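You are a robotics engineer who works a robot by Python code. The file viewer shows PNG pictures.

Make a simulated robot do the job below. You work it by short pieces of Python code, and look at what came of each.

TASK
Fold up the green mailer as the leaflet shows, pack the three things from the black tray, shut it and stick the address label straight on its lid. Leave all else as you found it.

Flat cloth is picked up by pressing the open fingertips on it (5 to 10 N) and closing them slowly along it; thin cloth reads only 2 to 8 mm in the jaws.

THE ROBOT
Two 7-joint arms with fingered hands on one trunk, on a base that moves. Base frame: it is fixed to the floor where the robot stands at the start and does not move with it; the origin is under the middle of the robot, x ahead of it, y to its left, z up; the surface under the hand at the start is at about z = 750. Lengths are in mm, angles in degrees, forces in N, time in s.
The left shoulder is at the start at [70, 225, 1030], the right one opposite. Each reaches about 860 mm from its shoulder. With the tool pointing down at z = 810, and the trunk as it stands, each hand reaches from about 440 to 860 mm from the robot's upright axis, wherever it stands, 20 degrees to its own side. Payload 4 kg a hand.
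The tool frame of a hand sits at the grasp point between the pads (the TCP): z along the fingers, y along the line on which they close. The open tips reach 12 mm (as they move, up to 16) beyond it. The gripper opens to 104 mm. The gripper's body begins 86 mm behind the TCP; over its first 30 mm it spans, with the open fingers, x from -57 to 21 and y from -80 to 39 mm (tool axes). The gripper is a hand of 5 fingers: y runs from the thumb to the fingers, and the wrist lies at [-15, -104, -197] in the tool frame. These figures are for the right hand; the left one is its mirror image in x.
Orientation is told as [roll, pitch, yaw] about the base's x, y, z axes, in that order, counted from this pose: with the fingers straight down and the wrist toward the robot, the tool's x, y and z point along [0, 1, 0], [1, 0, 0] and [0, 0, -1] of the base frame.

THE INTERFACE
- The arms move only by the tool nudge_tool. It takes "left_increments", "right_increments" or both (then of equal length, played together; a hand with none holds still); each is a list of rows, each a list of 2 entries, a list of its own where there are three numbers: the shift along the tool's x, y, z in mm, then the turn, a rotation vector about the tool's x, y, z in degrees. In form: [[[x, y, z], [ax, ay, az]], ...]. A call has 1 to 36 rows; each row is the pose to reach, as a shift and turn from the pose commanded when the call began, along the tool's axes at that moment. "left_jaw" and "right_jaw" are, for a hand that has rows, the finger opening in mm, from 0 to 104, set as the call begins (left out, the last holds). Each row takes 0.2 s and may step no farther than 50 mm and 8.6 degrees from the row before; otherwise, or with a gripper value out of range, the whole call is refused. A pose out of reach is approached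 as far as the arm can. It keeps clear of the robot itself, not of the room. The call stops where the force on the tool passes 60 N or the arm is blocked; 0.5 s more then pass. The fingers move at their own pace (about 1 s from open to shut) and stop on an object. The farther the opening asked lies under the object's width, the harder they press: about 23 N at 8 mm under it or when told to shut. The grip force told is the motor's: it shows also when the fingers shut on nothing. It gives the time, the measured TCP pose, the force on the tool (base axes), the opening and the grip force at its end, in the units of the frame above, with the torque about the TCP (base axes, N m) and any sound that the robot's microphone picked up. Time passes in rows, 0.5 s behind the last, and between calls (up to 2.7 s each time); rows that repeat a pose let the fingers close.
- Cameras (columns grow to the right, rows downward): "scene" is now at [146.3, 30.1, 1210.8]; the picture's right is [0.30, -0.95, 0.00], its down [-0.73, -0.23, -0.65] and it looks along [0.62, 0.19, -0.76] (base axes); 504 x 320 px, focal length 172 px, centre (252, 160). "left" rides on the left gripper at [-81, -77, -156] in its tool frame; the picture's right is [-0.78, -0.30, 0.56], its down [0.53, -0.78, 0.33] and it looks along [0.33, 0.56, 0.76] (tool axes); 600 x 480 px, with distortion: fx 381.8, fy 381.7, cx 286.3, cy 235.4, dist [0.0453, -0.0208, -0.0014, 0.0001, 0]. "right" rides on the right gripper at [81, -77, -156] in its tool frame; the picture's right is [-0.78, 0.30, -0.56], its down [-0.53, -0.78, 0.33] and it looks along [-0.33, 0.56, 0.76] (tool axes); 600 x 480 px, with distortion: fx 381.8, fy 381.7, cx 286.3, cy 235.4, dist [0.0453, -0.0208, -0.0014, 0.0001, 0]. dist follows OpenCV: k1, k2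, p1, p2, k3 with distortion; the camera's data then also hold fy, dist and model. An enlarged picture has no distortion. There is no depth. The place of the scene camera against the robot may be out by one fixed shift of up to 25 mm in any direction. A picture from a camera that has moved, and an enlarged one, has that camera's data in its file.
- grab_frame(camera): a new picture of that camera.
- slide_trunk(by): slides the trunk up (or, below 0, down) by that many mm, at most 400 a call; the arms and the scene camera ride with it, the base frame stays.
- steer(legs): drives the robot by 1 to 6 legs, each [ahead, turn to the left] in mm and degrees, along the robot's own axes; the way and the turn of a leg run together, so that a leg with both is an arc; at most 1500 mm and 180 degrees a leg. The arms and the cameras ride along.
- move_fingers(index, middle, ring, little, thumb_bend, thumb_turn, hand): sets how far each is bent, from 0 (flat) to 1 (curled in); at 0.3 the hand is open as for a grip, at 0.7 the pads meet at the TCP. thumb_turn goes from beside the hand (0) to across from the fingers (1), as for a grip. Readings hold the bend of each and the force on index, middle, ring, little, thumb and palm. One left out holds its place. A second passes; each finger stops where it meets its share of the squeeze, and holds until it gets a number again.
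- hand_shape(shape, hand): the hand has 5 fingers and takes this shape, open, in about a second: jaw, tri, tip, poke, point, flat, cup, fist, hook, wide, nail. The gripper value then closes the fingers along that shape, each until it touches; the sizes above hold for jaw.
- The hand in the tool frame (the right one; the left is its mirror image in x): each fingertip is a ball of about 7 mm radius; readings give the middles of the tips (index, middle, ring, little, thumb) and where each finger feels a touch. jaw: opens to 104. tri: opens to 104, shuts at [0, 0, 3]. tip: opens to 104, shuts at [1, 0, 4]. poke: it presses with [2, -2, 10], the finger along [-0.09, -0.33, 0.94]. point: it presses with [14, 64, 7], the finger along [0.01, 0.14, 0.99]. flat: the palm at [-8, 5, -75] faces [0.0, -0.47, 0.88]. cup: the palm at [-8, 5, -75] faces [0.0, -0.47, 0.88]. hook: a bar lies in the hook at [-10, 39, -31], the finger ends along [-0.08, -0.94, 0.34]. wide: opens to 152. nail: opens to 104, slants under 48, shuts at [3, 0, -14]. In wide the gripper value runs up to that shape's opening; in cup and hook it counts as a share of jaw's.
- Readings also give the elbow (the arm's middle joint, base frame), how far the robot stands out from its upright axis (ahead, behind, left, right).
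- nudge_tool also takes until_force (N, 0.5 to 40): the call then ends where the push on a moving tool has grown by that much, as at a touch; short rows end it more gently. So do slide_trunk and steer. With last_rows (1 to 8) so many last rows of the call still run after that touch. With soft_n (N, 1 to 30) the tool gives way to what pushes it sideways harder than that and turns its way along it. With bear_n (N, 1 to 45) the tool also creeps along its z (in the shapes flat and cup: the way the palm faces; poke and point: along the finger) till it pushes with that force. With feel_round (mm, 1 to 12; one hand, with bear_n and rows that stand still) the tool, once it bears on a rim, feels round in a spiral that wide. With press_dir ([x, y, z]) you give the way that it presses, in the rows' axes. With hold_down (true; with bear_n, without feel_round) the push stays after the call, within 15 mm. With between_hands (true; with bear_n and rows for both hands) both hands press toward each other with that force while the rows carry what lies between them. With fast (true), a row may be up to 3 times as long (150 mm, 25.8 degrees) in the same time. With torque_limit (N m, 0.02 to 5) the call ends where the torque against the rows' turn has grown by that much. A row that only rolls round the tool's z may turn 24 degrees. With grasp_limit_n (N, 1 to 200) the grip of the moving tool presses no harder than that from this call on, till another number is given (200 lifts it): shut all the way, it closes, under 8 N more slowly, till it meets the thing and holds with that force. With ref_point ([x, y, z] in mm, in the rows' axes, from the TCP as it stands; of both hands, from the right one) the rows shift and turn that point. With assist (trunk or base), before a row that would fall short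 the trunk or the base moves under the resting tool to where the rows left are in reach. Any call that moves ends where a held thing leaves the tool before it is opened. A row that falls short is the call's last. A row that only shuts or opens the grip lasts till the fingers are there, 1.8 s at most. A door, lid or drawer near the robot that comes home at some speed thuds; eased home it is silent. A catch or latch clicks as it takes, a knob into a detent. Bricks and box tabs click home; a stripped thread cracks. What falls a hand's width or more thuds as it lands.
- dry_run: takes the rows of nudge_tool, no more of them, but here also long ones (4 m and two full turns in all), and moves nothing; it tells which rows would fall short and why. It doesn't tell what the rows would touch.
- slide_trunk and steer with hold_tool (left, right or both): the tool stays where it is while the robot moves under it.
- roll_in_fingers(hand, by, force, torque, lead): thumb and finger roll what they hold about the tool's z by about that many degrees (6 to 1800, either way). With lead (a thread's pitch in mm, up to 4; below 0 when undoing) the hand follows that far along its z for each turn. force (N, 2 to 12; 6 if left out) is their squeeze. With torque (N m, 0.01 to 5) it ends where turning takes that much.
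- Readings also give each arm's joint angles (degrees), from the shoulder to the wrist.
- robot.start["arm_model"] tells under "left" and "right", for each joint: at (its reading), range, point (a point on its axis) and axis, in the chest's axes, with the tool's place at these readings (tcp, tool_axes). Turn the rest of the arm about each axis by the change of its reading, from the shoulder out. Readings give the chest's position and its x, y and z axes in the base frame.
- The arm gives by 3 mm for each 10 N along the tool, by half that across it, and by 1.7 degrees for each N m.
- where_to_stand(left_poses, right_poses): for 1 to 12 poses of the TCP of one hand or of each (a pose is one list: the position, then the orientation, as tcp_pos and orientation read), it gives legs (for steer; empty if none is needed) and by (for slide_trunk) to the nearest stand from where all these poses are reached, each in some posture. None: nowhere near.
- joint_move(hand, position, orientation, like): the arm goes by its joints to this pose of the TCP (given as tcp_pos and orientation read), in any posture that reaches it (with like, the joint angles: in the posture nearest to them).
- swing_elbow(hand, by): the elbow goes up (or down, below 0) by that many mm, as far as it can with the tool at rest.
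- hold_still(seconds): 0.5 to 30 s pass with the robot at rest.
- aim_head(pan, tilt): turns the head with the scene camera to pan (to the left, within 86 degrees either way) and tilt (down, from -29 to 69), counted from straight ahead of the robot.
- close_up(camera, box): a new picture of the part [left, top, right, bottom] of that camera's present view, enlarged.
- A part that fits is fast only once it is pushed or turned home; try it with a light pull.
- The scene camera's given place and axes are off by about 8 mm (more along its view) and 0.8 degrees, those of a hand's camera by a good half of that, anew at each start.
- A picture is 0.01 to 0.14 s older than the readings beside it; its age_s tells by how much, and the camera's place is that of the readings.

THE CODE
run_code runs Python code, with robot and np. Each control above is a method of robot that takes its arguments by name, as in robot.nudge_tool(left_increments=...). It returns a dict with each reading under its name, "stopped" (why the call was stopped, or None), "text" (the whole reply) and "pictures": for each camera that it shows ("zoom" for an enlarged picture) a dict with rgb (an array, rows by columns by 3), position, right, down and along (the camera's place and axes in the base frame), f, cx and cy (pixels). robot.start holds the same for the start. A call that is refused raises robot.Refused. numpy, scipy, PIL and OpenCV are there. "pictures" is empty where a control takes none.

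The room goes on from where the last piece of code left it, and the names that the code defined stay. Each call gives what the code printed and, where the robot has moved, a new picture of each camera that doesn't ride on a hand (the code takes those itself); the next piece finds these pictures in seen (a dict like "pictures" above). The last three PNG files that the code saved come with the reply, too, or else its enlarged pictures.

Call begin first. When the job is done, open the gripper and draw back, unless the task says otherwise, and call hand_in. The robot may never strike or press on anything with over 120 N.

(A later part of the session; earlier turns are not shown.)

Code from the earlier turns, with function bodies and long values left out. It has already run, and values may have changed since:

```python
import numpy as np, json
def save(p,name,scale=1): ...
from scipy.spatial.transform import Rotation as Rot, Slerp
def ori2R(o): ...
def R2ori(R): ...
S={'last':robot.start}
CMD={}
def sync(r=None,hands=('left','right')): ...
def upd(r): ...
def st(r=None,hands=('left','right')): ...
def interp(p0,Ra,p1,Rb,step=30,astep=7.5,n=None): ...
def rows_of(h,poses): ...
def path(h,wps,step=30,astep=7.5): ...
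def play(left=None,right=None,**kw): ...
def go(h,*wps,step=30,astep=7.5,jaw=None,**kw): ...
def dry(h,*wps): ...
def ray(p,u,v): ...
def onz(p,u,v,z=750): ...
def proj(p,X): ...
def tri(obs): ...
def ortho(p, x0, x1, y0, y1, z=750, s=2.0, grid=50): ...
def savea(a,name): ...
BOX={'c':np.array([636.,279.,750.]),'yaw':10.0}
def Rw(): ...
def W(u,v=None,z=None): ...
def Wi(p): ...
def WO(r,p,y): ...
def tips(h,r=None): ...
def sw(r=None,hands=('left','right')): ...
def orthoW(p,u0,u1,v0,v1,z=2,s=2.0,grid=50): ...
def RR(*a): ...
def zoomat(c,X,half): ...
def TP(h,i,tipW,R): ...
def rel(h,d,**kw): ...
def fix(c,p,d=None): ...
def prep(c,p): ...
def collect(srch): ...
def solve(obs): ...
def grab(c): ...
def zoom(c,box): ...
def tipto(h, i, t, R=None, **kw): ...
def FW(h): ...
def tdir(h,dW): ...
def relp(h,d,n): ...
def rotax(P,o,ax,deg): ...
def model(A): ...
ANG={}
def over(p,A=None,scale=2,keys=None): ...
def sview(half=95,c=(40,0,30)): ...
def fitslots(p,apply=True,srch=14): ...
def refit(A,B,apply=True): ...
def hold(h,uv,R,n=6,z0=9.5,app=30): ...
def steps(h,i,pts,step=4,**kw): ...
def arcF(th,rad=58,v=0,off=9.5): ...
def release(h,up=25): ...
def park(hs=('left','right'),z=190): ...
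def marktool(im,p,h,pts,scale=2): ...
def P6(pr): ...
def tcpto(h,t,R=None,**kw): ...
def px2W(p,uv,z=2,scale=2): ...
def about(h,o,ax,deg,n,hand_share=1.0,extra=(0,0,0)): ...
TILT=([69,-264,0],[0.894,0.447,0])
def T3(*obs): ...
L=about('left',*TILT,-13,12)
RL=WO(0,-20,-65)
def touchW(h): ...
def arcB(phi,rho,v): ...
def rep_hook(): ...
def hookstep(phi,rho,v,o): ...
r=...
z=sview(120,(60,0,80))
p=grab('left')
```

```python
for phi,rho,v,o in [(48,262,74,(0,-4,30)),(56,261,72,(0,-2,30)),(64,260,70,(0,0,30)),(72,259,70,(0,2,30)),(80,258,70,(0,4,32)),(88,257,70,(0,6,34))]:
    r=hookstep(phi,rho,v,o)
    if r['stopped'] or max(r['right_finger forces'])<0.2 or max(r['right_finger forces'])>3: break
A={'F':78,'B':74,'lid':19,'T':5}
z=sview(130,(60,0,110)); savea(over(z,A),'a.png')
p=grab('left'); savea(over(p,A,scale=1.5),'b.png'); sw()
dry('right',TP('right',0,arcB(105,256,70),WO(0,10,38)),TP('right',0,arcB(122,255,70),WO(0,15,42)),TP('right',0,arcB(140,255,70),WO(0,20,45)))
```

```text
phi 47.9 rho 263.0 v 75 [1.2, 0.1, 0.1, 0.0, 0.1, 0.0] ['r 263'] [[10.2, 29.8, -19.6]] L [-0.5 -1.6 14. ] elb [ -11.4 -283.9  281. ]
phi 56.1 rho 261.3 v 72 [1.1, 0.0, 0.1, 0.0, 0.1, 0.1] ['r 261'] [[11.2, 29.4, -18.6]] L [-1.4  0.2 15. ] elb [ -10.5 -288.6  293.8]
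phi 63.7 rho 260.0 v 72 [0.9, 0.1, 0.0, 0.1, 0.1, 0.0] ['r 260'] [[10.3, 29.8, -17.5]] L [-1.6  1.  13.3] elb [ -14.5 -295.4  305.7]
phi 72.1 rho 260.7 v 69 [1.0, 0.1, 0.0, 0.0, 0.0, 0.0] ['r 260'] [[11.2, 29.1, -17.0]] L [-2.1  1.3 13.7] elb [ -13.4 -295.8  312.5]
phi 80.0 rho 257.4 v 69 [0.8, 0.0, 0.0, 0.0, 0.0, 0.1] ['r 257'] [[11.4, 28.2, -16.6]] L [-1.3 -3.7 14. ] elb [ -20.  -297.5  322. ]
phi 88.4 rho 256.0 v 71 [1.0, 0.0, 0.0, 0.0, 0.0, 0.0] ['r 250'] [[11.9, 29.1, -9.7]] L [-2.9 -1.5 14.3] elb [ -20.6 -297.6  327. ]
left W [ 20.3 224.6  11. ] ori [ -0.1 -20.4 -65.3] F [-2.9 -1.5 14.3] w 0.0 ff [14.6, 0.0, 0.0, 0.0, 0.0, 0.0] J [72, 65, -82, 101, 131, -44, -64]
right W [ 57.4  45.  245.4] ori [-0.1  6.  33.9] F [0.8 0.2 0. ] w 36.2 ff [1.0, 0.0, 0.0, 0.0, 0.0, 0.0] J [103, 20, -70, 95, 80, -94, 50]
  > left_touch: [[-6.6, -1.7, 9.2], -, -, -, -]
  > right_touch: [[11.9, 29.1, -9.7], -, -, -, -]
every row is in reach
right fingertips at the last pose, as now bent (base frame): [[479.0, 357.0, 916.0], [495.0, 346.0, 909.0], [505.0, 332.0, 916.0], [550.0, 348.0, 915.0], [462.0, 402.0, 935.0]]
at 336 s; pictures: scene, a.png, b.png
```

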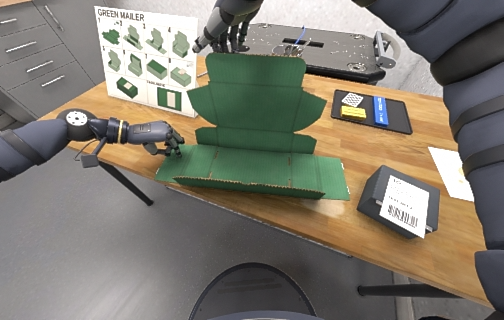

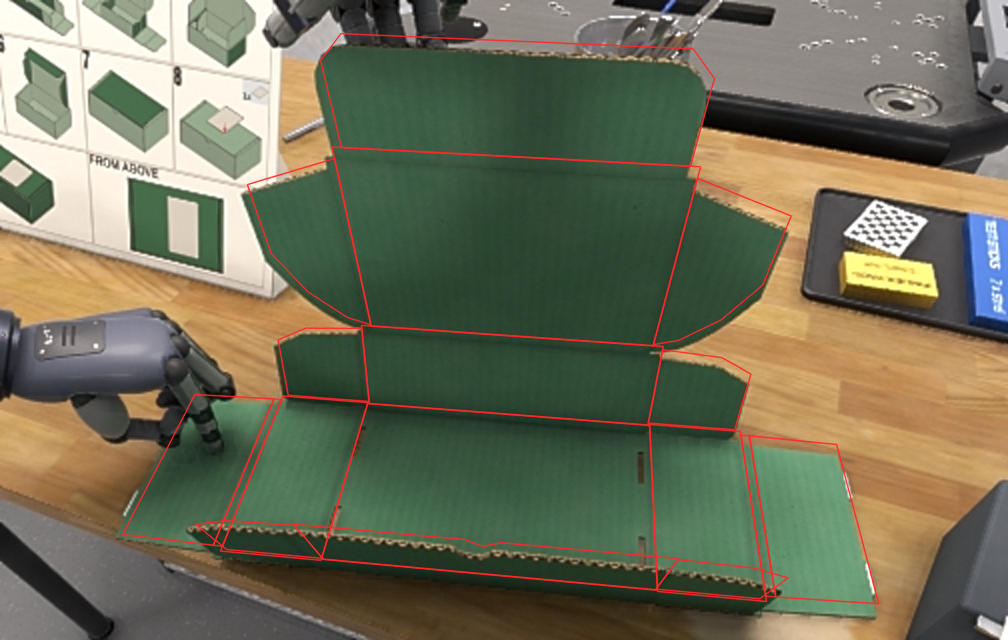

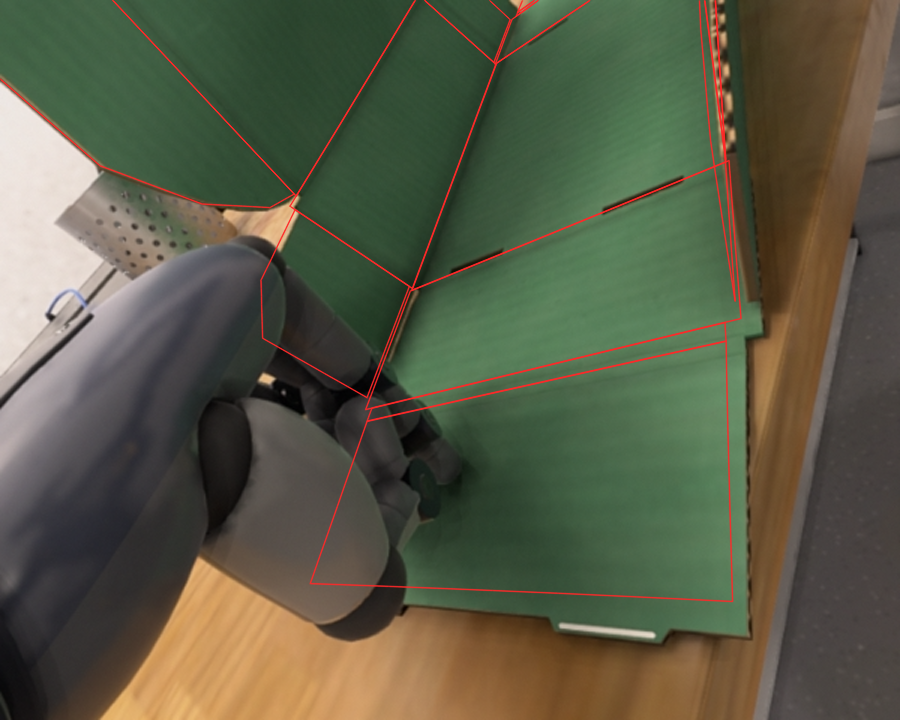

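```python
for phi,rho,v,o in [(97,256,70,(0,8,36)),(106,256,70,(0,10,38)),(115,257,70,(0,13,40)),(123,258,70,(0,16,42)),(130,259,70,(0,18,44)),(136,260,70,(0,20,45))]:
    r=hookstep(phi,rho,v,o)
    if r['stopped'] or max(r['right_finger forces'])<0.2 or max(r['right_finger forces'])>3: break
A={'F':78,'B':117,'lid':22,'T':5}
p=grab('left'); savea(over(p,A,scale=1.5),'b.png'); sw()
savea(over(grab('scene'),A),'a.png')
```

```text
phi 96.8 rho 254.7 v 72 [0.9, 0.0, 0.0, 0.0, 0.0, 0.1] ['r 249'] [[12.0, 28.8, -8.8]] L [-0.8 -3.4 13.7] elb [ -20.6 -296.9  328.1]
phi 105.9 rho 257.9 v 70 [0.7, 0.0, 0.1, 0.0, 0.0, 0.0] ['r 253'] [[11.7, 29.6, -8.5]] L [ 0.4 -2.8 12.9] elb [ -18.5 -295.4  330.8]
phi 115.2 rho 257.0 v 70 [0.7, 0.1, 0.0, 0.0, 0.1, 0.0] ['r 254'] [[12.4, 29.0, -8.8]] L [-1.1 -2.4 13.3] elb [ -17.3 -285.9  330.5]
phi 122.7 rho 258.0 v 70 [0.7, 0.0, 0.1, 0.0, 0.0, 0.1] ['r 258'] [[12.7, 29.5, -10.0]] L [-5.4  3.6 12.9] elb [ -17.6 -278.8  326.9]
phi 130.0 rho 259.6 v 70 [0.8, 0.0, 0.0, 0.0, 0.0, 0.1] ['r 259'] [[11.7, 28.9, -8.4]] L [-4.3  4.3 14.5] elb [ -13.1 -268.8  319.4]
phi 135.9 rho 259.3 v 71 [0.7, 0.0, 0.0, 0.0, 0.1, 0.0] ['r 260'] [[11.8, 29.0, -8.9]] L [-3.8  2.6 14.9] elb [ -11.9 -262.1  310.7]
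left W [ 19.4 225.3  12.7] ori [ -0.  -20.4 -65.4] F [-3.8  2.6 14.9] w 0.0 ff [14.5, 0.0, 0.0, 0.0, 0.1, 0.0] J [71, 65, -82, 101, 131, -44, -64]
right W [-131.9   39.5  178.4] ori [ 0.  19.6 44.9] F [0.1 0.5 0.4] w 36.1 ff [0.7, 0.0, 0.0, 0.0, 0.1, 0.0] J [100, 14, -70, 119, 93, -100, 71]
  > left_touch: [[-4.4, 5.5, 10.6], -, -, -, -]
  > right_touch: [[11.8, 29.0, -8.9], -, -, -, -]
at 346 s; pictures: scene, b.png, a.png
```

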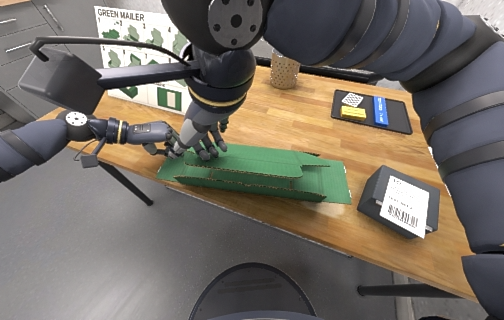

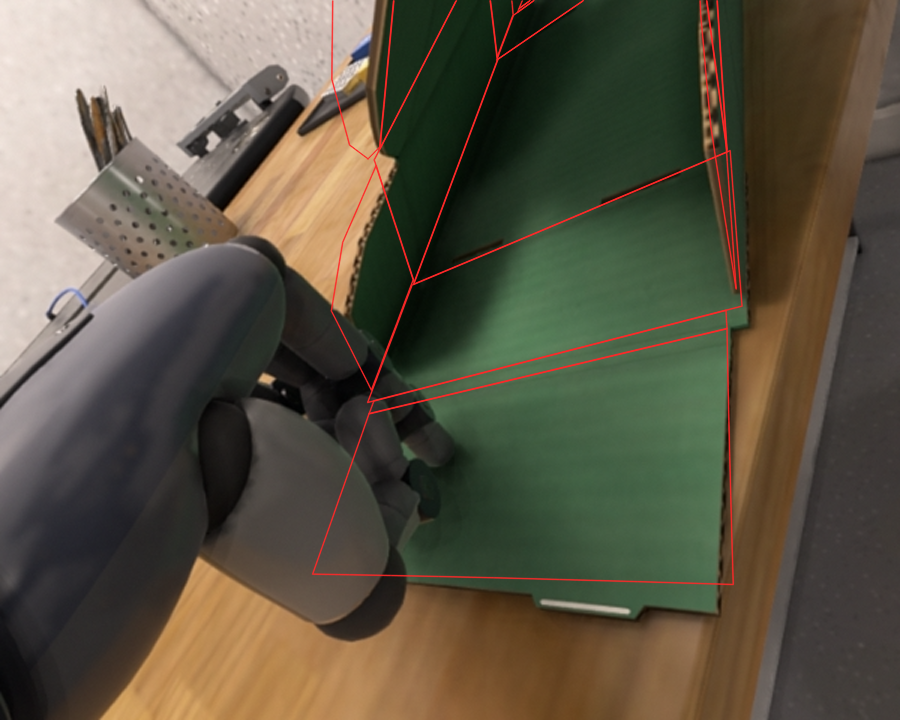

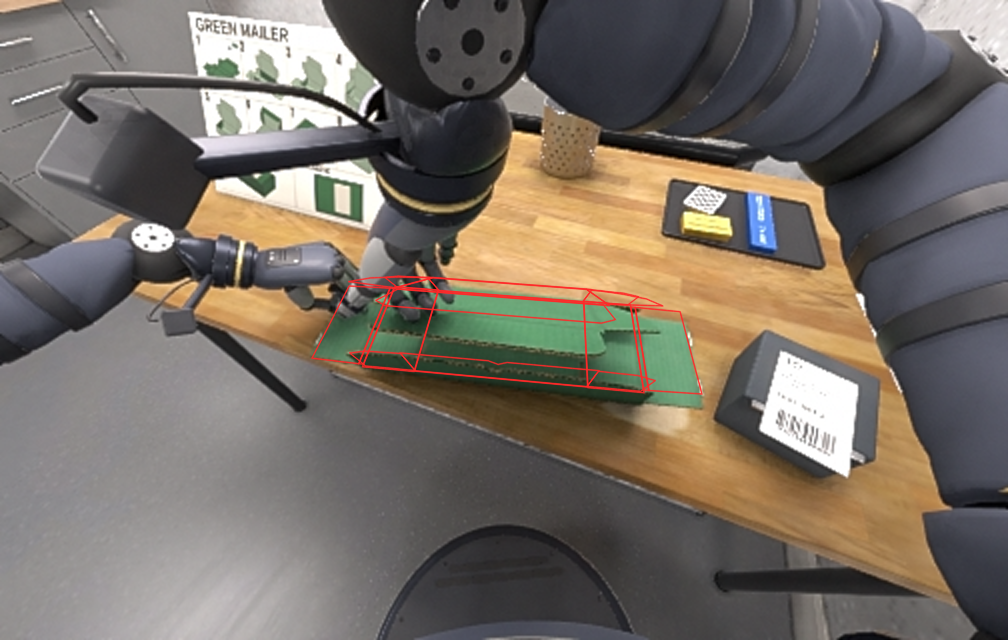

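```python
r=upd(robot.hold_still(seconds=2))
for phi,rho,v,o in [(128,260,70,(0,18,44)),(119,260,70,(0,14,42)),(110,260,70,(0,11,40)),(102,260,70,(0,9,38)),(95,260,70,(0,7,36)),(88,260,70,(0,6,34)),(81,260,70,(0,4,33)),(74,260,70,(0,2,32))]:
    r=hookstep(phi,rho,v,o)
    if r['stopped'] or max(r['right_finger forces'])<0.12: break
r=upd(robot.hold_still(seconds=1)); print(r['right_finger forces'],r.get('right_touch'))
A={'F':78,'B':90,'lid':10,'T':0}
z=sview(130,(60,0,110)); fitslots(z); savea(over(z,A),'a.png')
p=grab('left'); savea(over(p,A,scale=1.5),'b.png'); sw()
```

```text
phi 128.0 rho 260.7 v 69 [0.6, 0.1, 0.0, 0.1, 0.0, 0.0] ['r 261'] [[11.8, 28.8, -9.4]] L [ 1.5 -2.8 13.1] elb [ -15.4 -270.7  321.9]
phi 118.7 rho 259.4 v 70 [0.4, 0.0, 0.1, 0.0, 0.0, 0.0] ['r 257'] [[12.0, 29.6, -8.9]] L [ 1.  -4.7 14. ] elb [ -17.2 -282.6  327.6]
phi 110.2 rho 259.4 v 72 [0.3, 0.0, 0.0, 0.0, 0.0, 0.0] [] [] L [ 2.2 -3.7 14.5] elb [ -17.7 -293.4  330.4]
phi 101.9 rho 261.0 v 71 [0.3, 0.1, 0.0, 0.0, 0.0, 0.1] [] [] L [ 2.6 -4.  14.5] elb [ -17.1 -291.8  331.7]
phi 95.2 rho 259.0 v 69 [0.0, 0.0, 0.0, 0.0, 0.0, 0.1] [] [] L [ 2.7 -4.3 13.3] elb [ -18. -299.  332.]
[0.1, 0.1, 0.1, 0.0, 0.0, 0.1] None
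slot (39, 111.5) [ 31.5 113. ] 0.91
slot (-39, 111.5) [-44.5 116. ] 0.69
slot (39, -111.5) [  25.5 -110. ] 0.89
slot (-39, -111.5) [ -52.5 -107. ] 0.63
shift [-10.   3.] turn -1.84 res [1.1 0.9 0.3 0.2]
{'c': array([595. , 298.7, 750. ]), 'yaw': np.float64(3.1364792310212777)}
left W [ 25.3 221.5  12.2] ori [  0.1 -20.6 -63.5] F [ 1.8 -4.3 13.2] w 0.0 ff [13.7, 0.0, 0.0, 0.0, 0.1, 0.0] J [71, 64, -82, 100, 131, -44, -64]
right W [ 36.   40.6 247.9] ori [ 0.   7.  38.1] F [-0.2  0.1  0.8] w 36.1 ff [0.1, 0.1, 0.1, 0.0, 0.0, 0.1] J [103, 21, -68, 100, 82, -96, 53]
  > left_touch: [[-6.2, -1.7, 9.0], -, -, -, -]
at 356 s; pictures: scene, a.png, b.png
```

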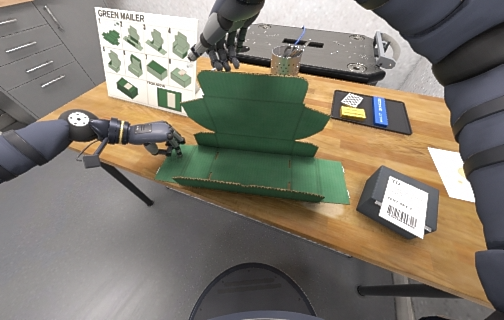

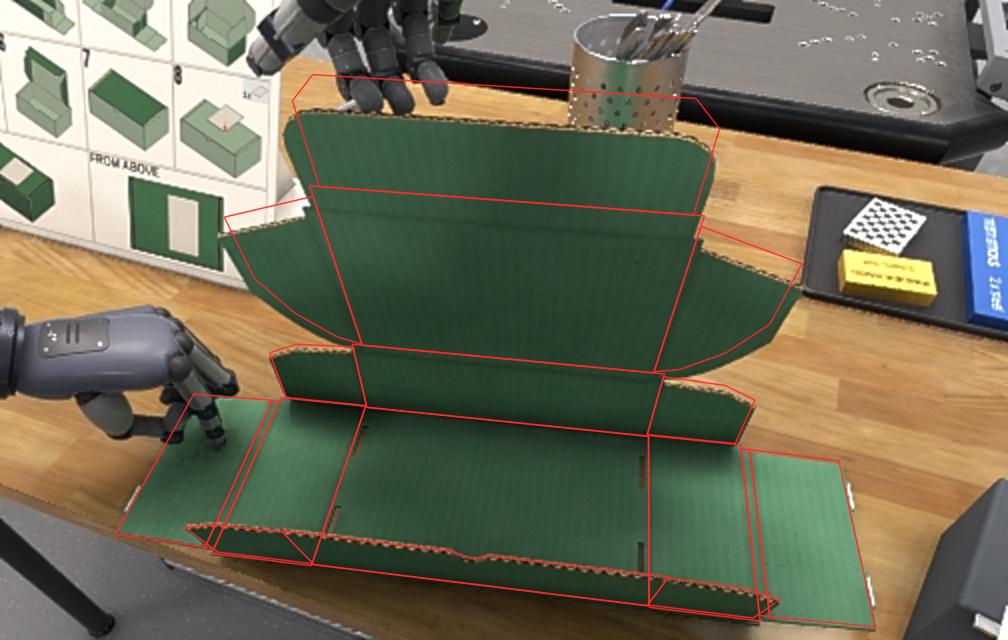

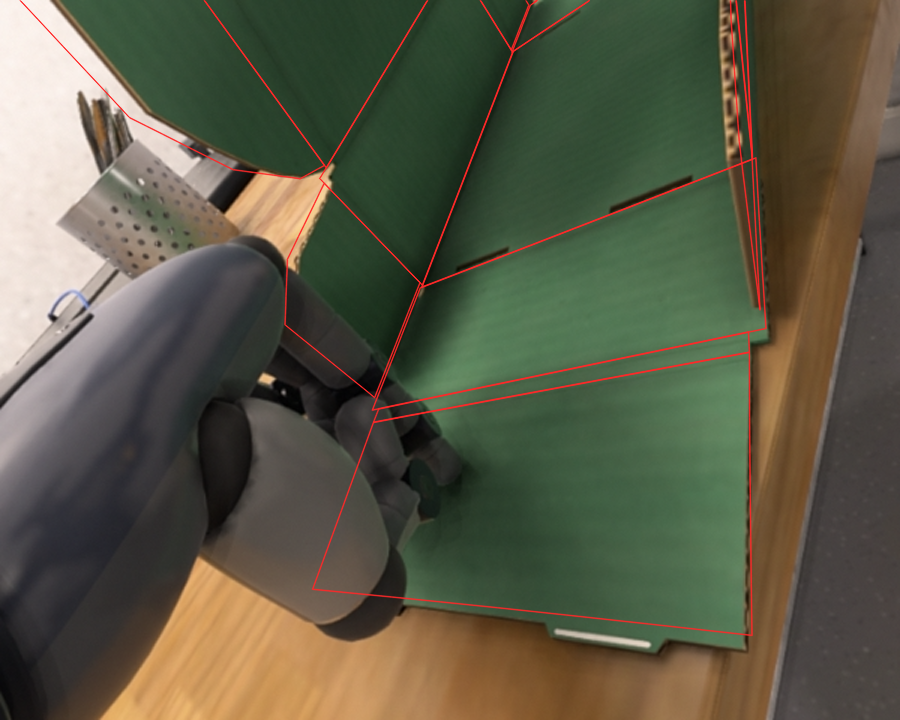

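```python
r=rel('right',[25,0,0]); r=rel('right',[0,0,45]); r=go('right',(W(40,-150,310),WO(0,0,35)),(W(-20,-290,240),WO(0,0,30)))
release('left',25); r=go('left',(W(0,260,100),None),(W(-20,300,190),WO(0,0,-35)))
r=upd(robot.slide_trunk(by=55)); r=upd(robot.steer(legs=[[-125,0],[0,-4]])); sync(); print(r['robot x, y, heading'],r['stands out'],r['stopped'],r['right_elbow'],r['chest position'])
r=upd(robot.aim_head(pan=0,tilt=47))
ANG.update(F=78,B=92,lid=14)
z=sview(110,(40,0,90)); fitslots(z); savea(over(z),'a.png'); sw()
```

```text
NOTE left off by 8.9
[47.8, 180.3, 10.9] [544.0, 270.0, 601.0, 624.0] None [249.6, -341.5, 1072.8] [42.0, 178.7, 1056.3]
slot (39, 111.5) [ 37.2 116. ] 0.91
slot (-39, 111.5) [-27.8 116.3] 0.38
slot (39, -111.5) [  38.5 -107.7] 0.91
slot (-39, -111.5) [ -27.2 -108. ] 0.42
shift [-1.2  3.9] turn 0.34 res [0.3 0.3]
{'c': array([593.6, 302.6, 750. ]), 'yaw': np.float64(3.4780297575783146)}
left W [-114.8  240.4  243. ] ori [  0.1  -0.1 -39.2] F [-0.  -0.3 -0.5] w 0.0 ff [0.0, 0.1, 0.0, 0.1, 0.1, 0.0] J [101, 72, -79, 110, 105, -72, -6]
right W [-161.4 -344.9  295.6] ori [ 0.2  0.1 25.7] F [ 0.2 -0.1  0.6] w 36.1 ff [0.1, 0.0, 0.0, 0.1, 0.1, 0.1] J [95, 87, -50, 132, 103, -90, 30]
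at 369 s; pictures: scene, a.png
```

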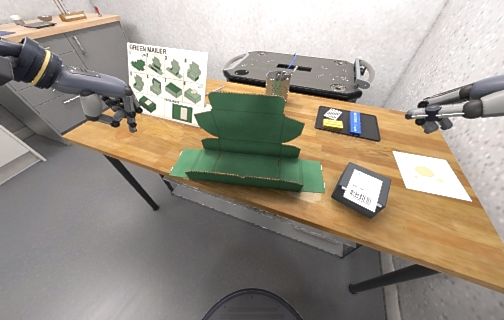

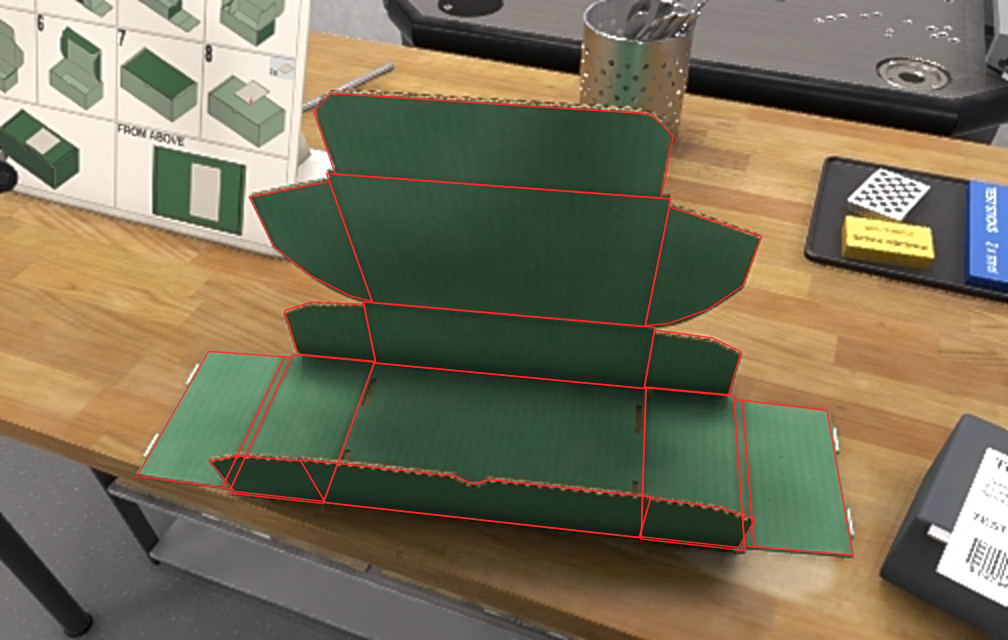

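```python
r=go('right',(W(-130,-260,335),WO(0,0,15))); print(r['right_elbow'],r['stands out'])
r=upd(robot.steer(legs=[[-60,0],[0,50],[125,0],[0,-57]])); sync(); print(r['robot x, y, heading'],r['stands out'],r['stopped'],r['right_elbow'],r['chest position'])
r=upd(robot.hand_shape(shape='poke',hand='right'))
park()
r=upd(robot.hand_shape(shape='nail',hand='left')); r=play(left=[CMD['left']]*3,left_jaw=48)
r=upd(robot.move_fingers(index=0.95,hand='left')); r=upd(robot.move_fingers(index=0.95,hand='left'))
z=sview(110,(40,0,90)); fitslots(z); savea(over(z),'a.png'); sw()
```

```text
[374.1, -269.7, 1110.1] [544.0, 270.0, 601.0, 579.0]
[43.6, 279.0, 4.9] [544.0, 270.0, 602.0, 579.0] None [322.0, -203.0, 1112.4] [44.0, 276.3, 1053.4]
slot (39, 111.5) [ 39.5 111. ] 0.92
slot (-39, 111.5) [-26.5 111. ] 0.46
slot (39, -111.5) [  38.5 -113. ] 0.91
slot (-39, -111.5) [ -27.5 -113. ] 0.39
shift [ 0.  -0.8] turn -0.26 res [0.5 0.5]
{'c': array([593.6, 301.8, 750. ]), 'yaw': np.float64(3.2222467268390504)}
left W [-61.1 251.5 191.8] ori [  0.    0.  -29.9] F [ 0.4  0.4 -0.7] w 24.1 ff [0.0, 0.0, 0.0, 0.0, 0.0, 0.0] J [98, 67, -83, 118, 87, -66, 21]
right W [ -56.8 -249.9  190.9] ori [ 0.1 -0.2 30.3] F [-0.5  0.5 -1. ] w 0.0 ff [0.0, 0.0, 0.0, 0.0, 0.0, 0.0] J [79, 73, -61, 120, 85, -72, 18]
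at 388 s; pictures: scene, a.png
```

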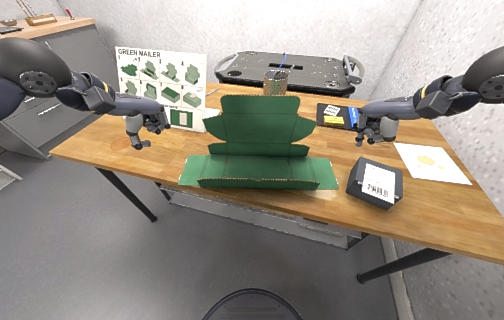

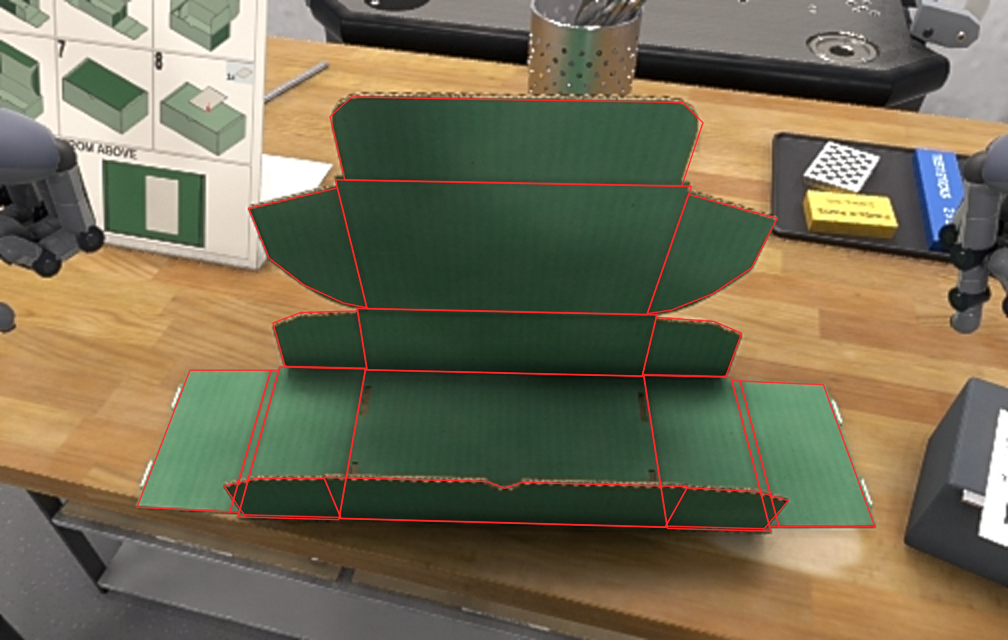

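```python
def hold(h,uv,R,n=14,z0=9.5,down=True):
    r=go(h,TP(h,0,[uv[0],uv[1],z0+25],R),step=20); sync(hands=(h,))
    e=np.array([uv[0],uv[1],z0+6])-tips(h)[0]; r=rel(h,e)
    r=rel(h,[0,0,-12],step=2,until_force=2.5)
    r=play(**{h:[CMD[h]]*5},bear_n=n,press_dir=tdir(h,[0,0,-1]),hold_down=down); sync(hands=(h,)); print('hold tip',tips(h)[0],'F',FW(h))
    return r
RH2=RR(('y',-20),('z',85),('y',-8))
r=go('right',TP('right',0,[-30,-120,130],RH2),TP('right',0,[-15,-35,95],RH2),TP('right',0,[5,-30,45],RH2)); sw(hands=('right',))
hold('right',(5,-30),RH2,n=15)
Rp=WO(0,-22,-10)
r=go('left',TP('left',4,[-125,90,130],Rp),TP('left',4,[-115,42,80],Rp),TP('left',4,[-105,42,60],Rp))
r=steps('left',4,[arcF(a,v=42) for a in (85,100,112,121)])
z=sview(110,(40,0,90)); savea(over(z,dict(ANG,F=120)),'a.png'); sw()
```

```text
right W [  8.3 -34.5  46.2] ori [ -8.5 -20.4  87.9] F [0.5 0.3 0.1] w 0.0 ff [0.1, 0.1, 0.0, 0.0, 0.0, 0.0] J [61, 42, -66, 92, 107, -47, -57]
STOP: stopped in row 6 (right hand): the force on the tool changed by as much as was asked; the commanded pose now lies on the row's line, as far along as the tool got
hold tip [  4.2 -28.3   8.3] F [-0.8 -2.4 15.9]
[-88.8  42.   57.9] [-0.5  0.6  0.5] [0.1, 0.0, 0.0, 0.0, 1.1, 0.1]
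[-74.   40.5  60.3] [-2.8 -0.2 -0.4] [0.1, 0.1, 0.1, 0.0, 2.0, 0.0]
[-61.7  41.4  60.9] [-2.6  0.8 -0.4] [0.0, 0.0, 0.0, 0.1, 2.5, 0.0]
[-52.2  42.3  56.7] [-4.  -1.4  1.4] [0.0, 0.1, 0.0, 0.0, 3.9, 0.1]
left W [-16.4  38.   55.7] ori [ -0.  -22.1 -10. ] F [-4.  -1.4  1.4] w 26.2 ff [0.0, 0.1, 0.0, 0.0, 3.9, 0.1] J [77, 30, -96, 119, 14, -77, 89]
right W [  6.9 -29.3  10.3] ori [ -9.2 -21.1  87.9] F [ 0.3 -1.1 14.9] w 0.0 ff [14.4, 0.0, 0.1, 0.0, 0.0, 0.0] J [56, 40, -66, 89, 107, -45, -62]
  > left_touch: [-, -, -, -, [0.7, -27.3, -4.8]]
  > right_touch: [[4.2, 7.2, 11.0], -, -, -, -]
at 403 s; pictures: scene, a.png
```

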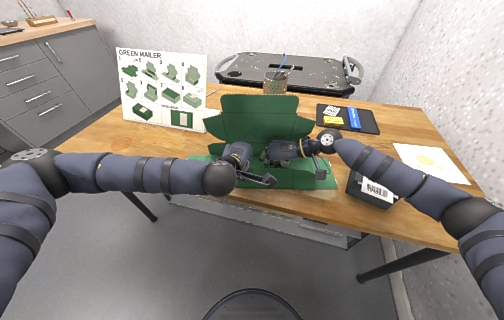

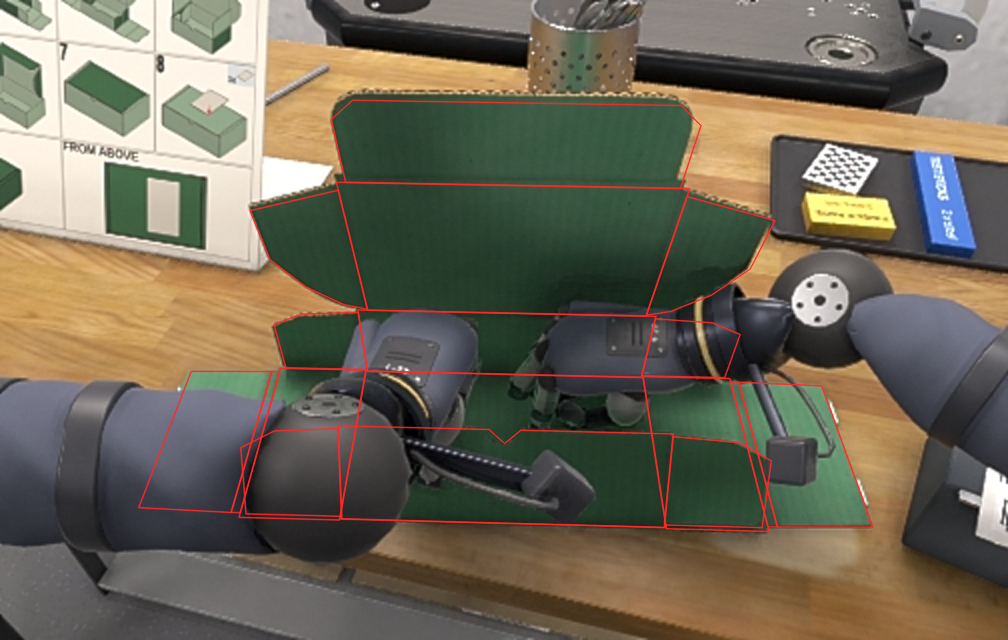

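```python
r=upd(robot.hold_still(seconds=4))
r=steps('left',4,[arcF(108,v=42),arcF(95,v=42),[-92,42,62],[-105,42,70]])
r=go('left',TP('left',4,[-120,80,110],Rp),(W(-130,200,130),WO(0,-20,-40)))
r=upd(robot.hand_shape(shape='poke',hand='left'))
ANG['F']=88
z=sview(100,(20,30,60)); savea(over(z),'a.png'); p=grab('left'); savea(over(p,scale=1.5),'b.png'); sw()
```

```text
[-62.6  42.8  58.9] [-0.8 -1.   0.9] [0.1, 0.0, 0.1, 0.0, 1.4, 0.0]
[-78.6  41.9  60.9] [-0.6  0.1  0.1] [0.1, 0.0, 0.0, 0.0, 0.0, 0.1]
[-91.   41.   61.7] [0.4 0.6 0.1] [0.0, 0.1, 0.0, 0.0, 0.1, 0.0]
[-105.9   43.6   70.1] [ 0.2 -0.   1.2] [0.1, 0.0, 0.1, 0.0, 0.0, 0.0]
left W [-130.2  201.8  129.6] ori [  0.1 -20.1 -40.1] F [-0.2 -0.1  0.3] w 0.1 ff [0.1, 0.1, 0.0, 0.0, 0.0, 0.0] J [91, 83, -98, 139, 62, -31, 28]
right W [  7.1 -29.1  10.3] ori [ -9.1 -21.1  87.9] F [-0.6 -0.9 14.7] w 0.0 ff [15.0, 0.0, 0.0, 0.0, 0.1, 0.1] J [56, 40, -66, 89, 107, -45, -62]
  > right_touch: [[4.4, 7.4, 10.9], -, -, -, -]
at 416 s; pictures: scene, a.png, b.png
```

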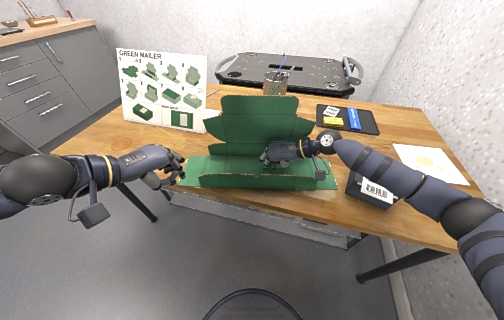

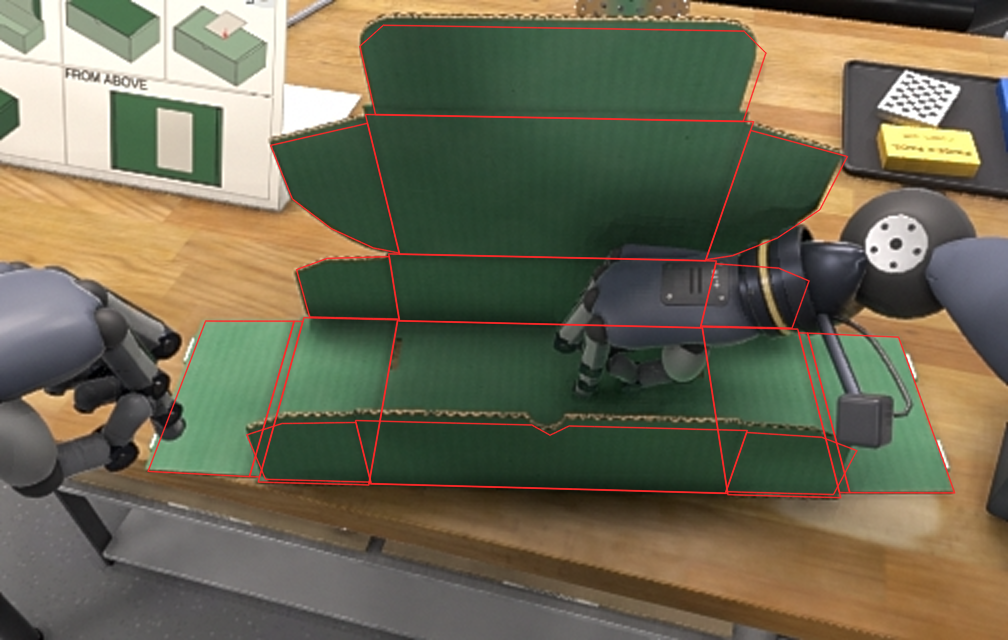

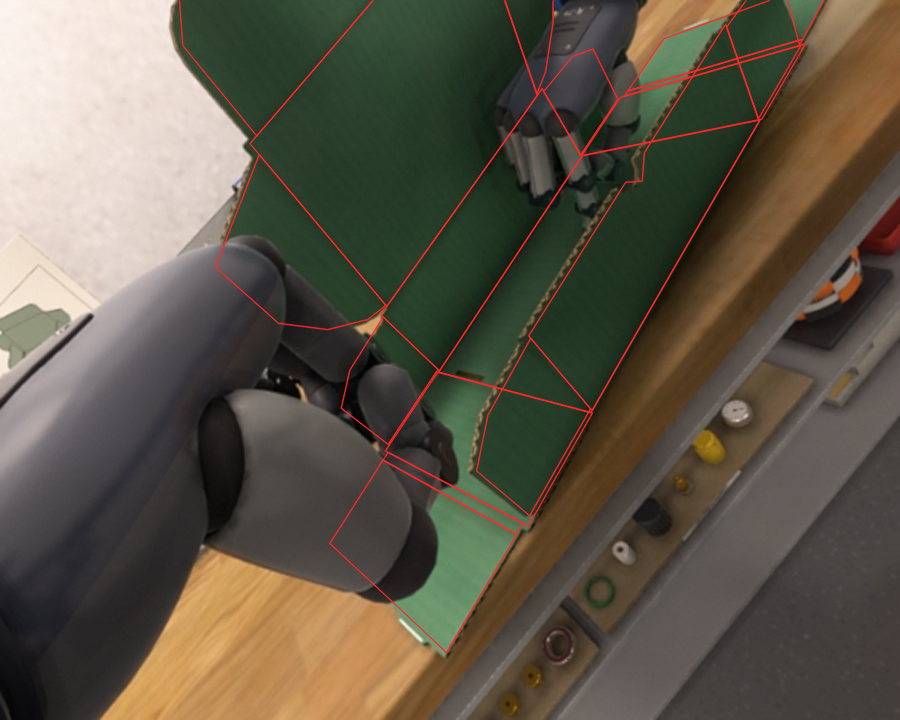

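```python
ANG['F']=92
def earpt(fb,s,a,r=52,z=48,off=8.5):
    # fb=-1 front, +1 back; s=+1 left, -1 right
    t=np.radians(a); du=r*np.sin(t)-off*np.cos(t); dv=r*np.cos(t)+off*np.sin(t)
    return np.array([fb*(73.5-du),s*(115.3+dv),z])
Re=WO(0,-20,-35)
r=go('left',TP('left',0,[-100,168,90],Re)); r=tipto('left',0,[-95,168,48],step=12)
r=steps('left',0,[earpt(-1,1,a) for a in (5,20,35,50,65,80,95,110,120,128)],step=6)
A=dict(ANG,eFl=128)
z=sview(100,(20,30,60)); savea(over(z,A),'a.png'); p=grab('left'); savea(over(p,A,scale=1.5),'b.png'); sw()
```

```text
[-76.7 166.8  48.5] [ 0.4 -0.3  0.8] [0.4, 0.0, 0.0, 0.0, 0.1, 0.1]
[-65.  169.4  48.3] [-0.3  0.   0.6] [0.6, 0.0, 0.0, 0.0, 0.1, 0.0]
[-55.2 166.2  48.9] [-5.   2.9  3.6] [5.8, 0.0, 0.1, 0.0, 0.1, 0.0]
[-41.2 156.2  46.8] [-7.7  8.7  2.5] [11.2, 0.0, 0.1, 0.0, 0.0, 0.0]
[-21.6 141.6  46.4] [-5.1  6.6  2.5] [7.2, 0.0, 0.1, 0.0, 0.0, 0.0]
[-29.1 135.   49.1] [-3.9  5.1  1. ] [5.7, 0.1, 0.0, 0.0, 0.0, 0.0]
[-30.4 123.9  50. ] [-7.4  7.8  3.5] [11.1, 0.0, 0.0, 0.0, 0.1, 0.0]
[-10.9  99.2  46.7] [-6.6  4.4  2.3] [7.9, 0.1, 0.0, 0.1, 0.1, 0.0]
[-14.1  93.8  46.8] [-6.   3.7 -0.9] [5.9, 0.0, 0.0, 0.1, 0.1, 0.1]
[-34.4  89.8  46.7] [-0.3  0.3  1.2] [0.0, 0.1, 0.0, 0.0, 0.1, 0.0]
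left W [-34.8  92.9  50.3] ori [  0.  -20.1 -35. ] F [-0.3  0.3  1.2] w 0.1 ff [0.0, 0.1, 0.0, 0.0, 0.1, 0.0] J [76, 51, -95, 122, 26, -41, 62]
right W [ 10.1 -30.7  11.7] ori [ -9.3 -21.   87.8] F [ 3.5 -2.9 14.8] w 0.0 ff [14.7, 0.1, 0.1, 0.0, 0.0, 0.0] J [56, 40, -66, 89, 107, -45, -62]
  > right_touch: [[4.9, 6.2, 10.9], -, -, -, -]
at 430 s; pictures: scene, a.png, b.png
```

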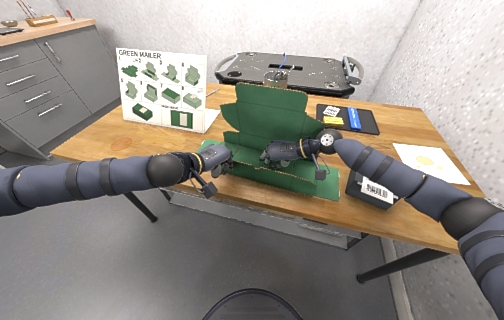

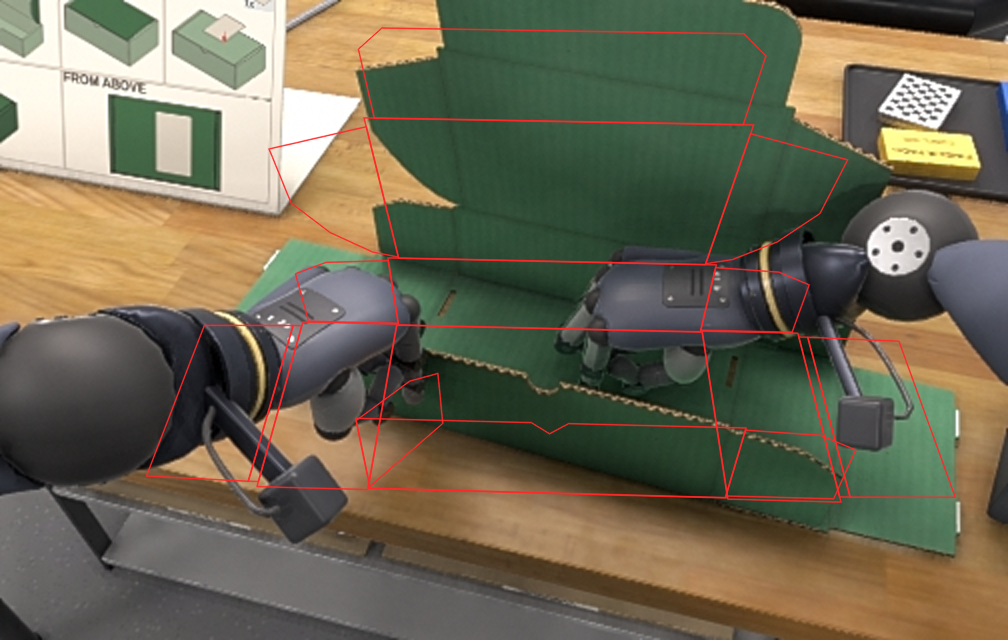

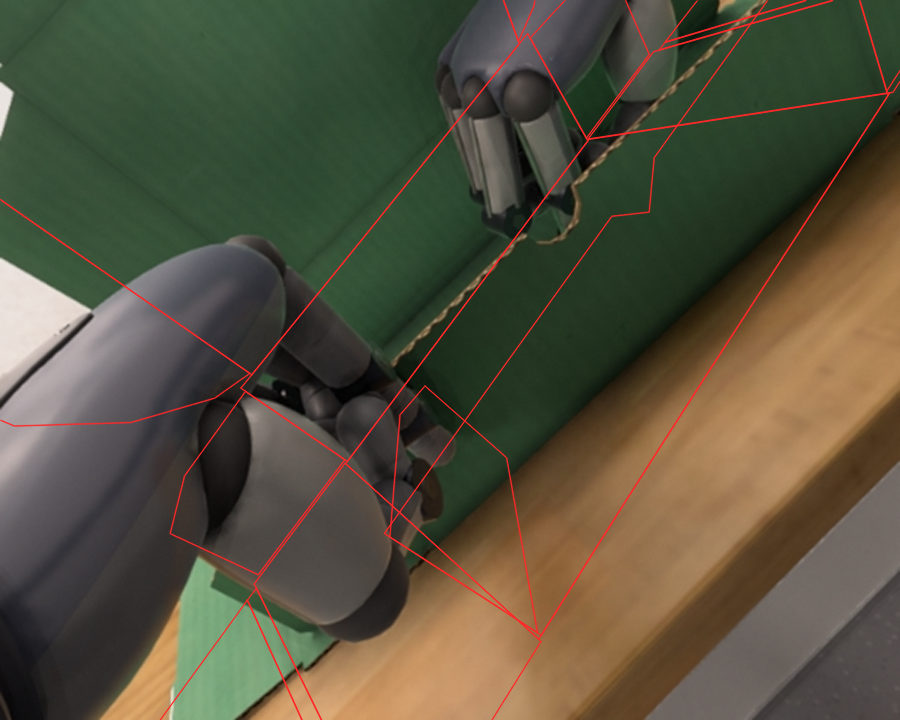

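```python
r=rel('left',[-15,0,0]); r=rel('left',[0,0,60],step=12); r=go('left',(W(-90,230,150),WO(0,-10,-35)))
release('right',30); print(S['last']['right_finger forces']); r=rel('right',[0,0,50],step=10); print(r['right_finger forces']); r=rel('right',[-30,-60,20],step=15); park()
z=sview(110,(40,0,70)); savea(over(z),'a.png'); p=grab('left'); savea(over(p,scale=1.5,keys=['x']),'b.png'); savea(orthoW(z,-200,200,-320,320,s=1.5),'c.png')
```

```text
NOTE right off by 11.0
[0.1, 0.0, 0.0, 0.0, 0.1, 0.1]
[0.0, 0.1, 0.0, 0.0, 0.0, 0.0]
at 442 s; pictures: scene, a.png, b.png, c.png
```

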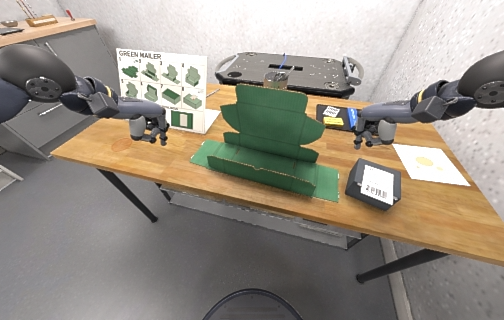

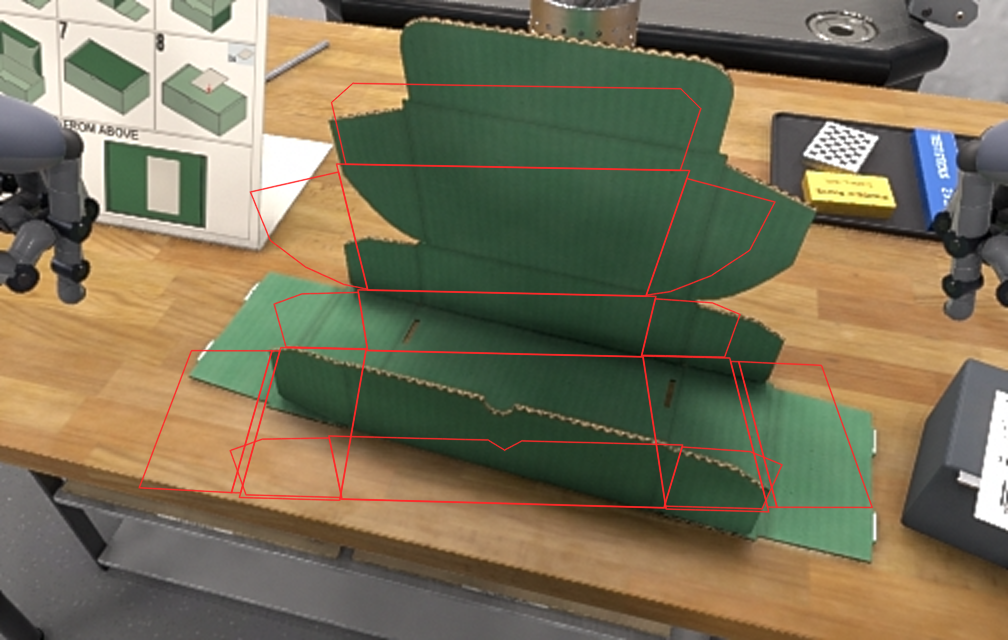

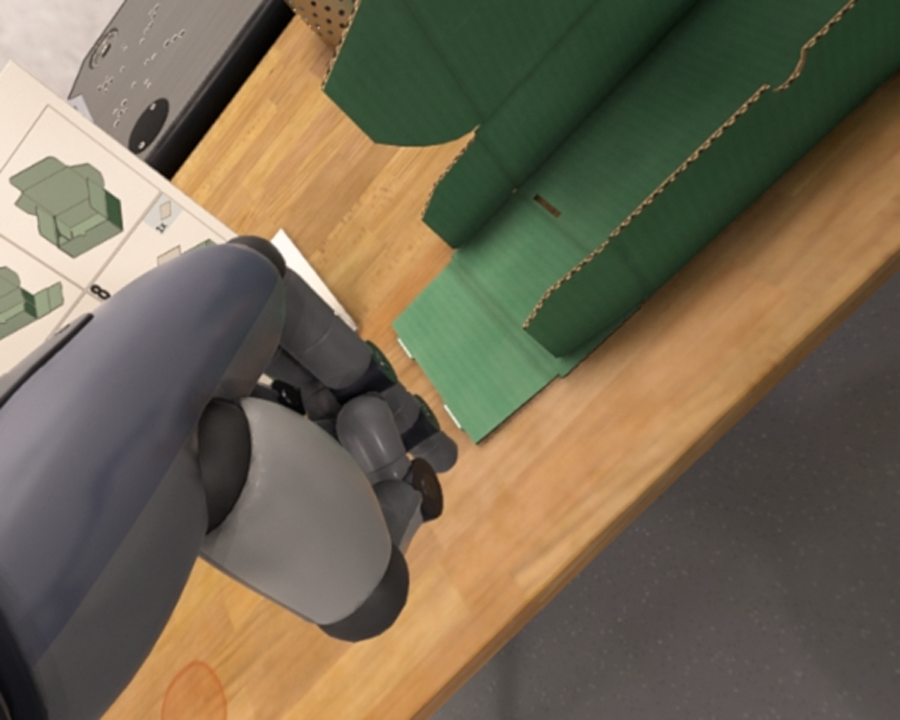

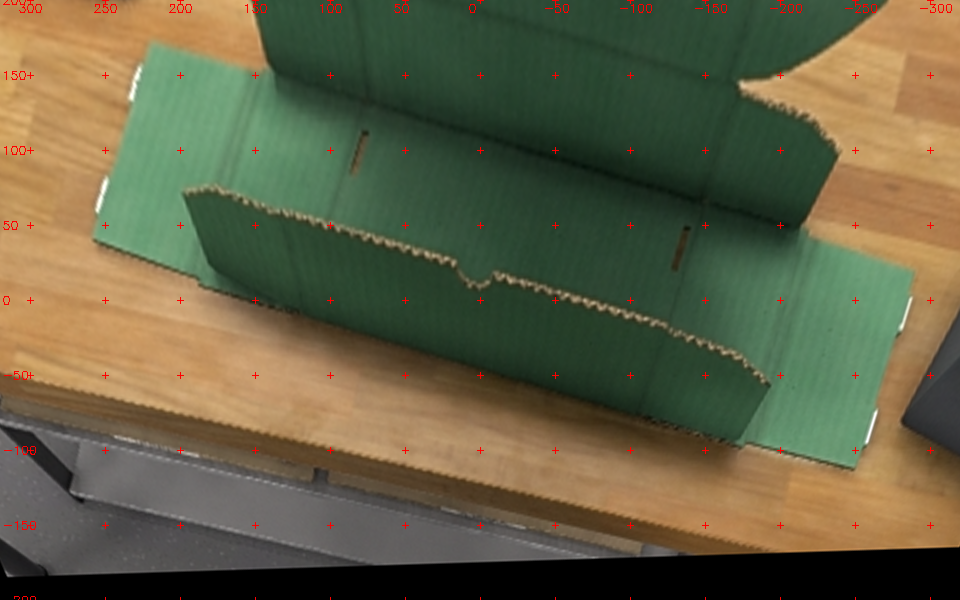

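```python
refit([(-69,264),(69,264),(69,-264),(-69,-264)],[(40,258),(172,220),(18.7,-288.7),(-112,-250.7)]); fitslots(z)
def steps(h,i,pts,step=4,fmax=5,**kw):
    for t in pts:
        e=np.array(t,float)-tips(h)[i]
        r=rel(h,e,step=step,**kw); print(tips(h)[i],FW(h),r[h+'_finger forces'])
        if r['stopped'] or max(r[h+'_finger forces'])>fmax: print('BREAK'); break
    return r
def pinch(h,t,R,app=70,jaw=44,n=20):
    r=go(h,(W(t[0],t[1],t[2]+app),R),jaw=jaw)
    r=tcpto(h,t,step=12); print('open forces',r[h+'_finger forces'])
    r=play(**{h:[CMD[h]]*3,h+'_jaw':14}); r=play(**{h:[CMD[h]]*5,h+'_jaw':0},grasp_limit_n=n); sw(hands=(h,)); return r
def unpinch(h,up=60,jaw=44):
    r=play(**{h:[CMD[h]]*5,h+'_jaw':jaw}); sync(hands=(h,)); return rel(h,[0,0,up],step=12)
def carry(h,c1,yaw1,n=16,dz=0):
    # move the held box from its present pose to (c1,yaw1)
    p,R=CMD[h]; c0=BOX['c'].copy(); y0=BOX['yaw']; out=[]; c1=np.array([c1[0],c1[1],750.])
    for i in range(1,n+1):
        M=Rot.from_euler('z',(yaw1-y0)*i/n,degrees=True).as_matrix()
        out.append((c0+(c1-c0)*i/n+M@(p-c0)+[0,0,dz*i/n],M@R))
    r=play(**{h:out}); BOX['c']=c1; BOX['yaw']=yaw1; return r
r=upd(robot.hand_shape(shape='tri',hand='left'))
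r=go('left',(W(-110,120,150),WO(0,-10,0)))
pinch('left',[-72.5,35,52],WO(0,-10,0))
carry('left',BOX['c'][:2]+[-12,22],BOX['yaw']+2,6)
carry('left',(586,315),6.5,18)
unpinch('left'); park(('left',))
z=sview(110,(40,0,70)); fitslots(z); savea(over(z),'a.png')
```

```text
shift [ 29.7 -15.3] turn -16.67 res [1.  2.3 1.5 2.2]
{'c': array([624.1, 288.1, 750. ]), 'yaw': np.float64(-13.445317985234716)}
slot (39, 111.5) [ 37.5 111.3] 0.91
slot (-39, 111.5) [-44.2  98.7] 0.12
slot (39, -111.5) [  37.8 -112.3] 0.91
slot (-39, -111.5) [ -46.8 -120. ] 0.36
shift [-1.3 -0.6] turn 0.09 res [0.3 0.3]
{'c': array([622.7, 287.9, 750. ]), 'yaw': np.float64(-13.359929405362081)}
open forces [0.1, 0.0, 0.0, 0.0, 0.0, 0.0]
left W [-73.2  35.2  52.3] ori [-0.  -9.9 -0.3] F [-0.6 -0.4  0.7] w 0.4 ff [8.2, 9.5, 0.1, 0.0, 17.7, 0.0] J [86, 31, -101, 117, 34, -68, 82]
  > left_touch: [[-7.7, -0.5, 2.2], [8.0, 2.8, 2.0], -, -, [-0.2, -2.4, 3.0]]
slot (39, 111.5) [48.2 99.7] 0.88
slot (-39, 111.5) [-24.8 100.7] 0.07
slot (39, -111.5) [  25.5 -123. ] 0.87
slot (-39, -111.5) [ -27.8 -122.3] 0.21
shift [-2.  -7.7] turn -5.81 res [0.4 0.4]
{'c': array([584.9, 307.1, 750. ]), 'yaw': np.float64(0.6875176168872708)}
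at 463 s; pictures: scene, a.png
```

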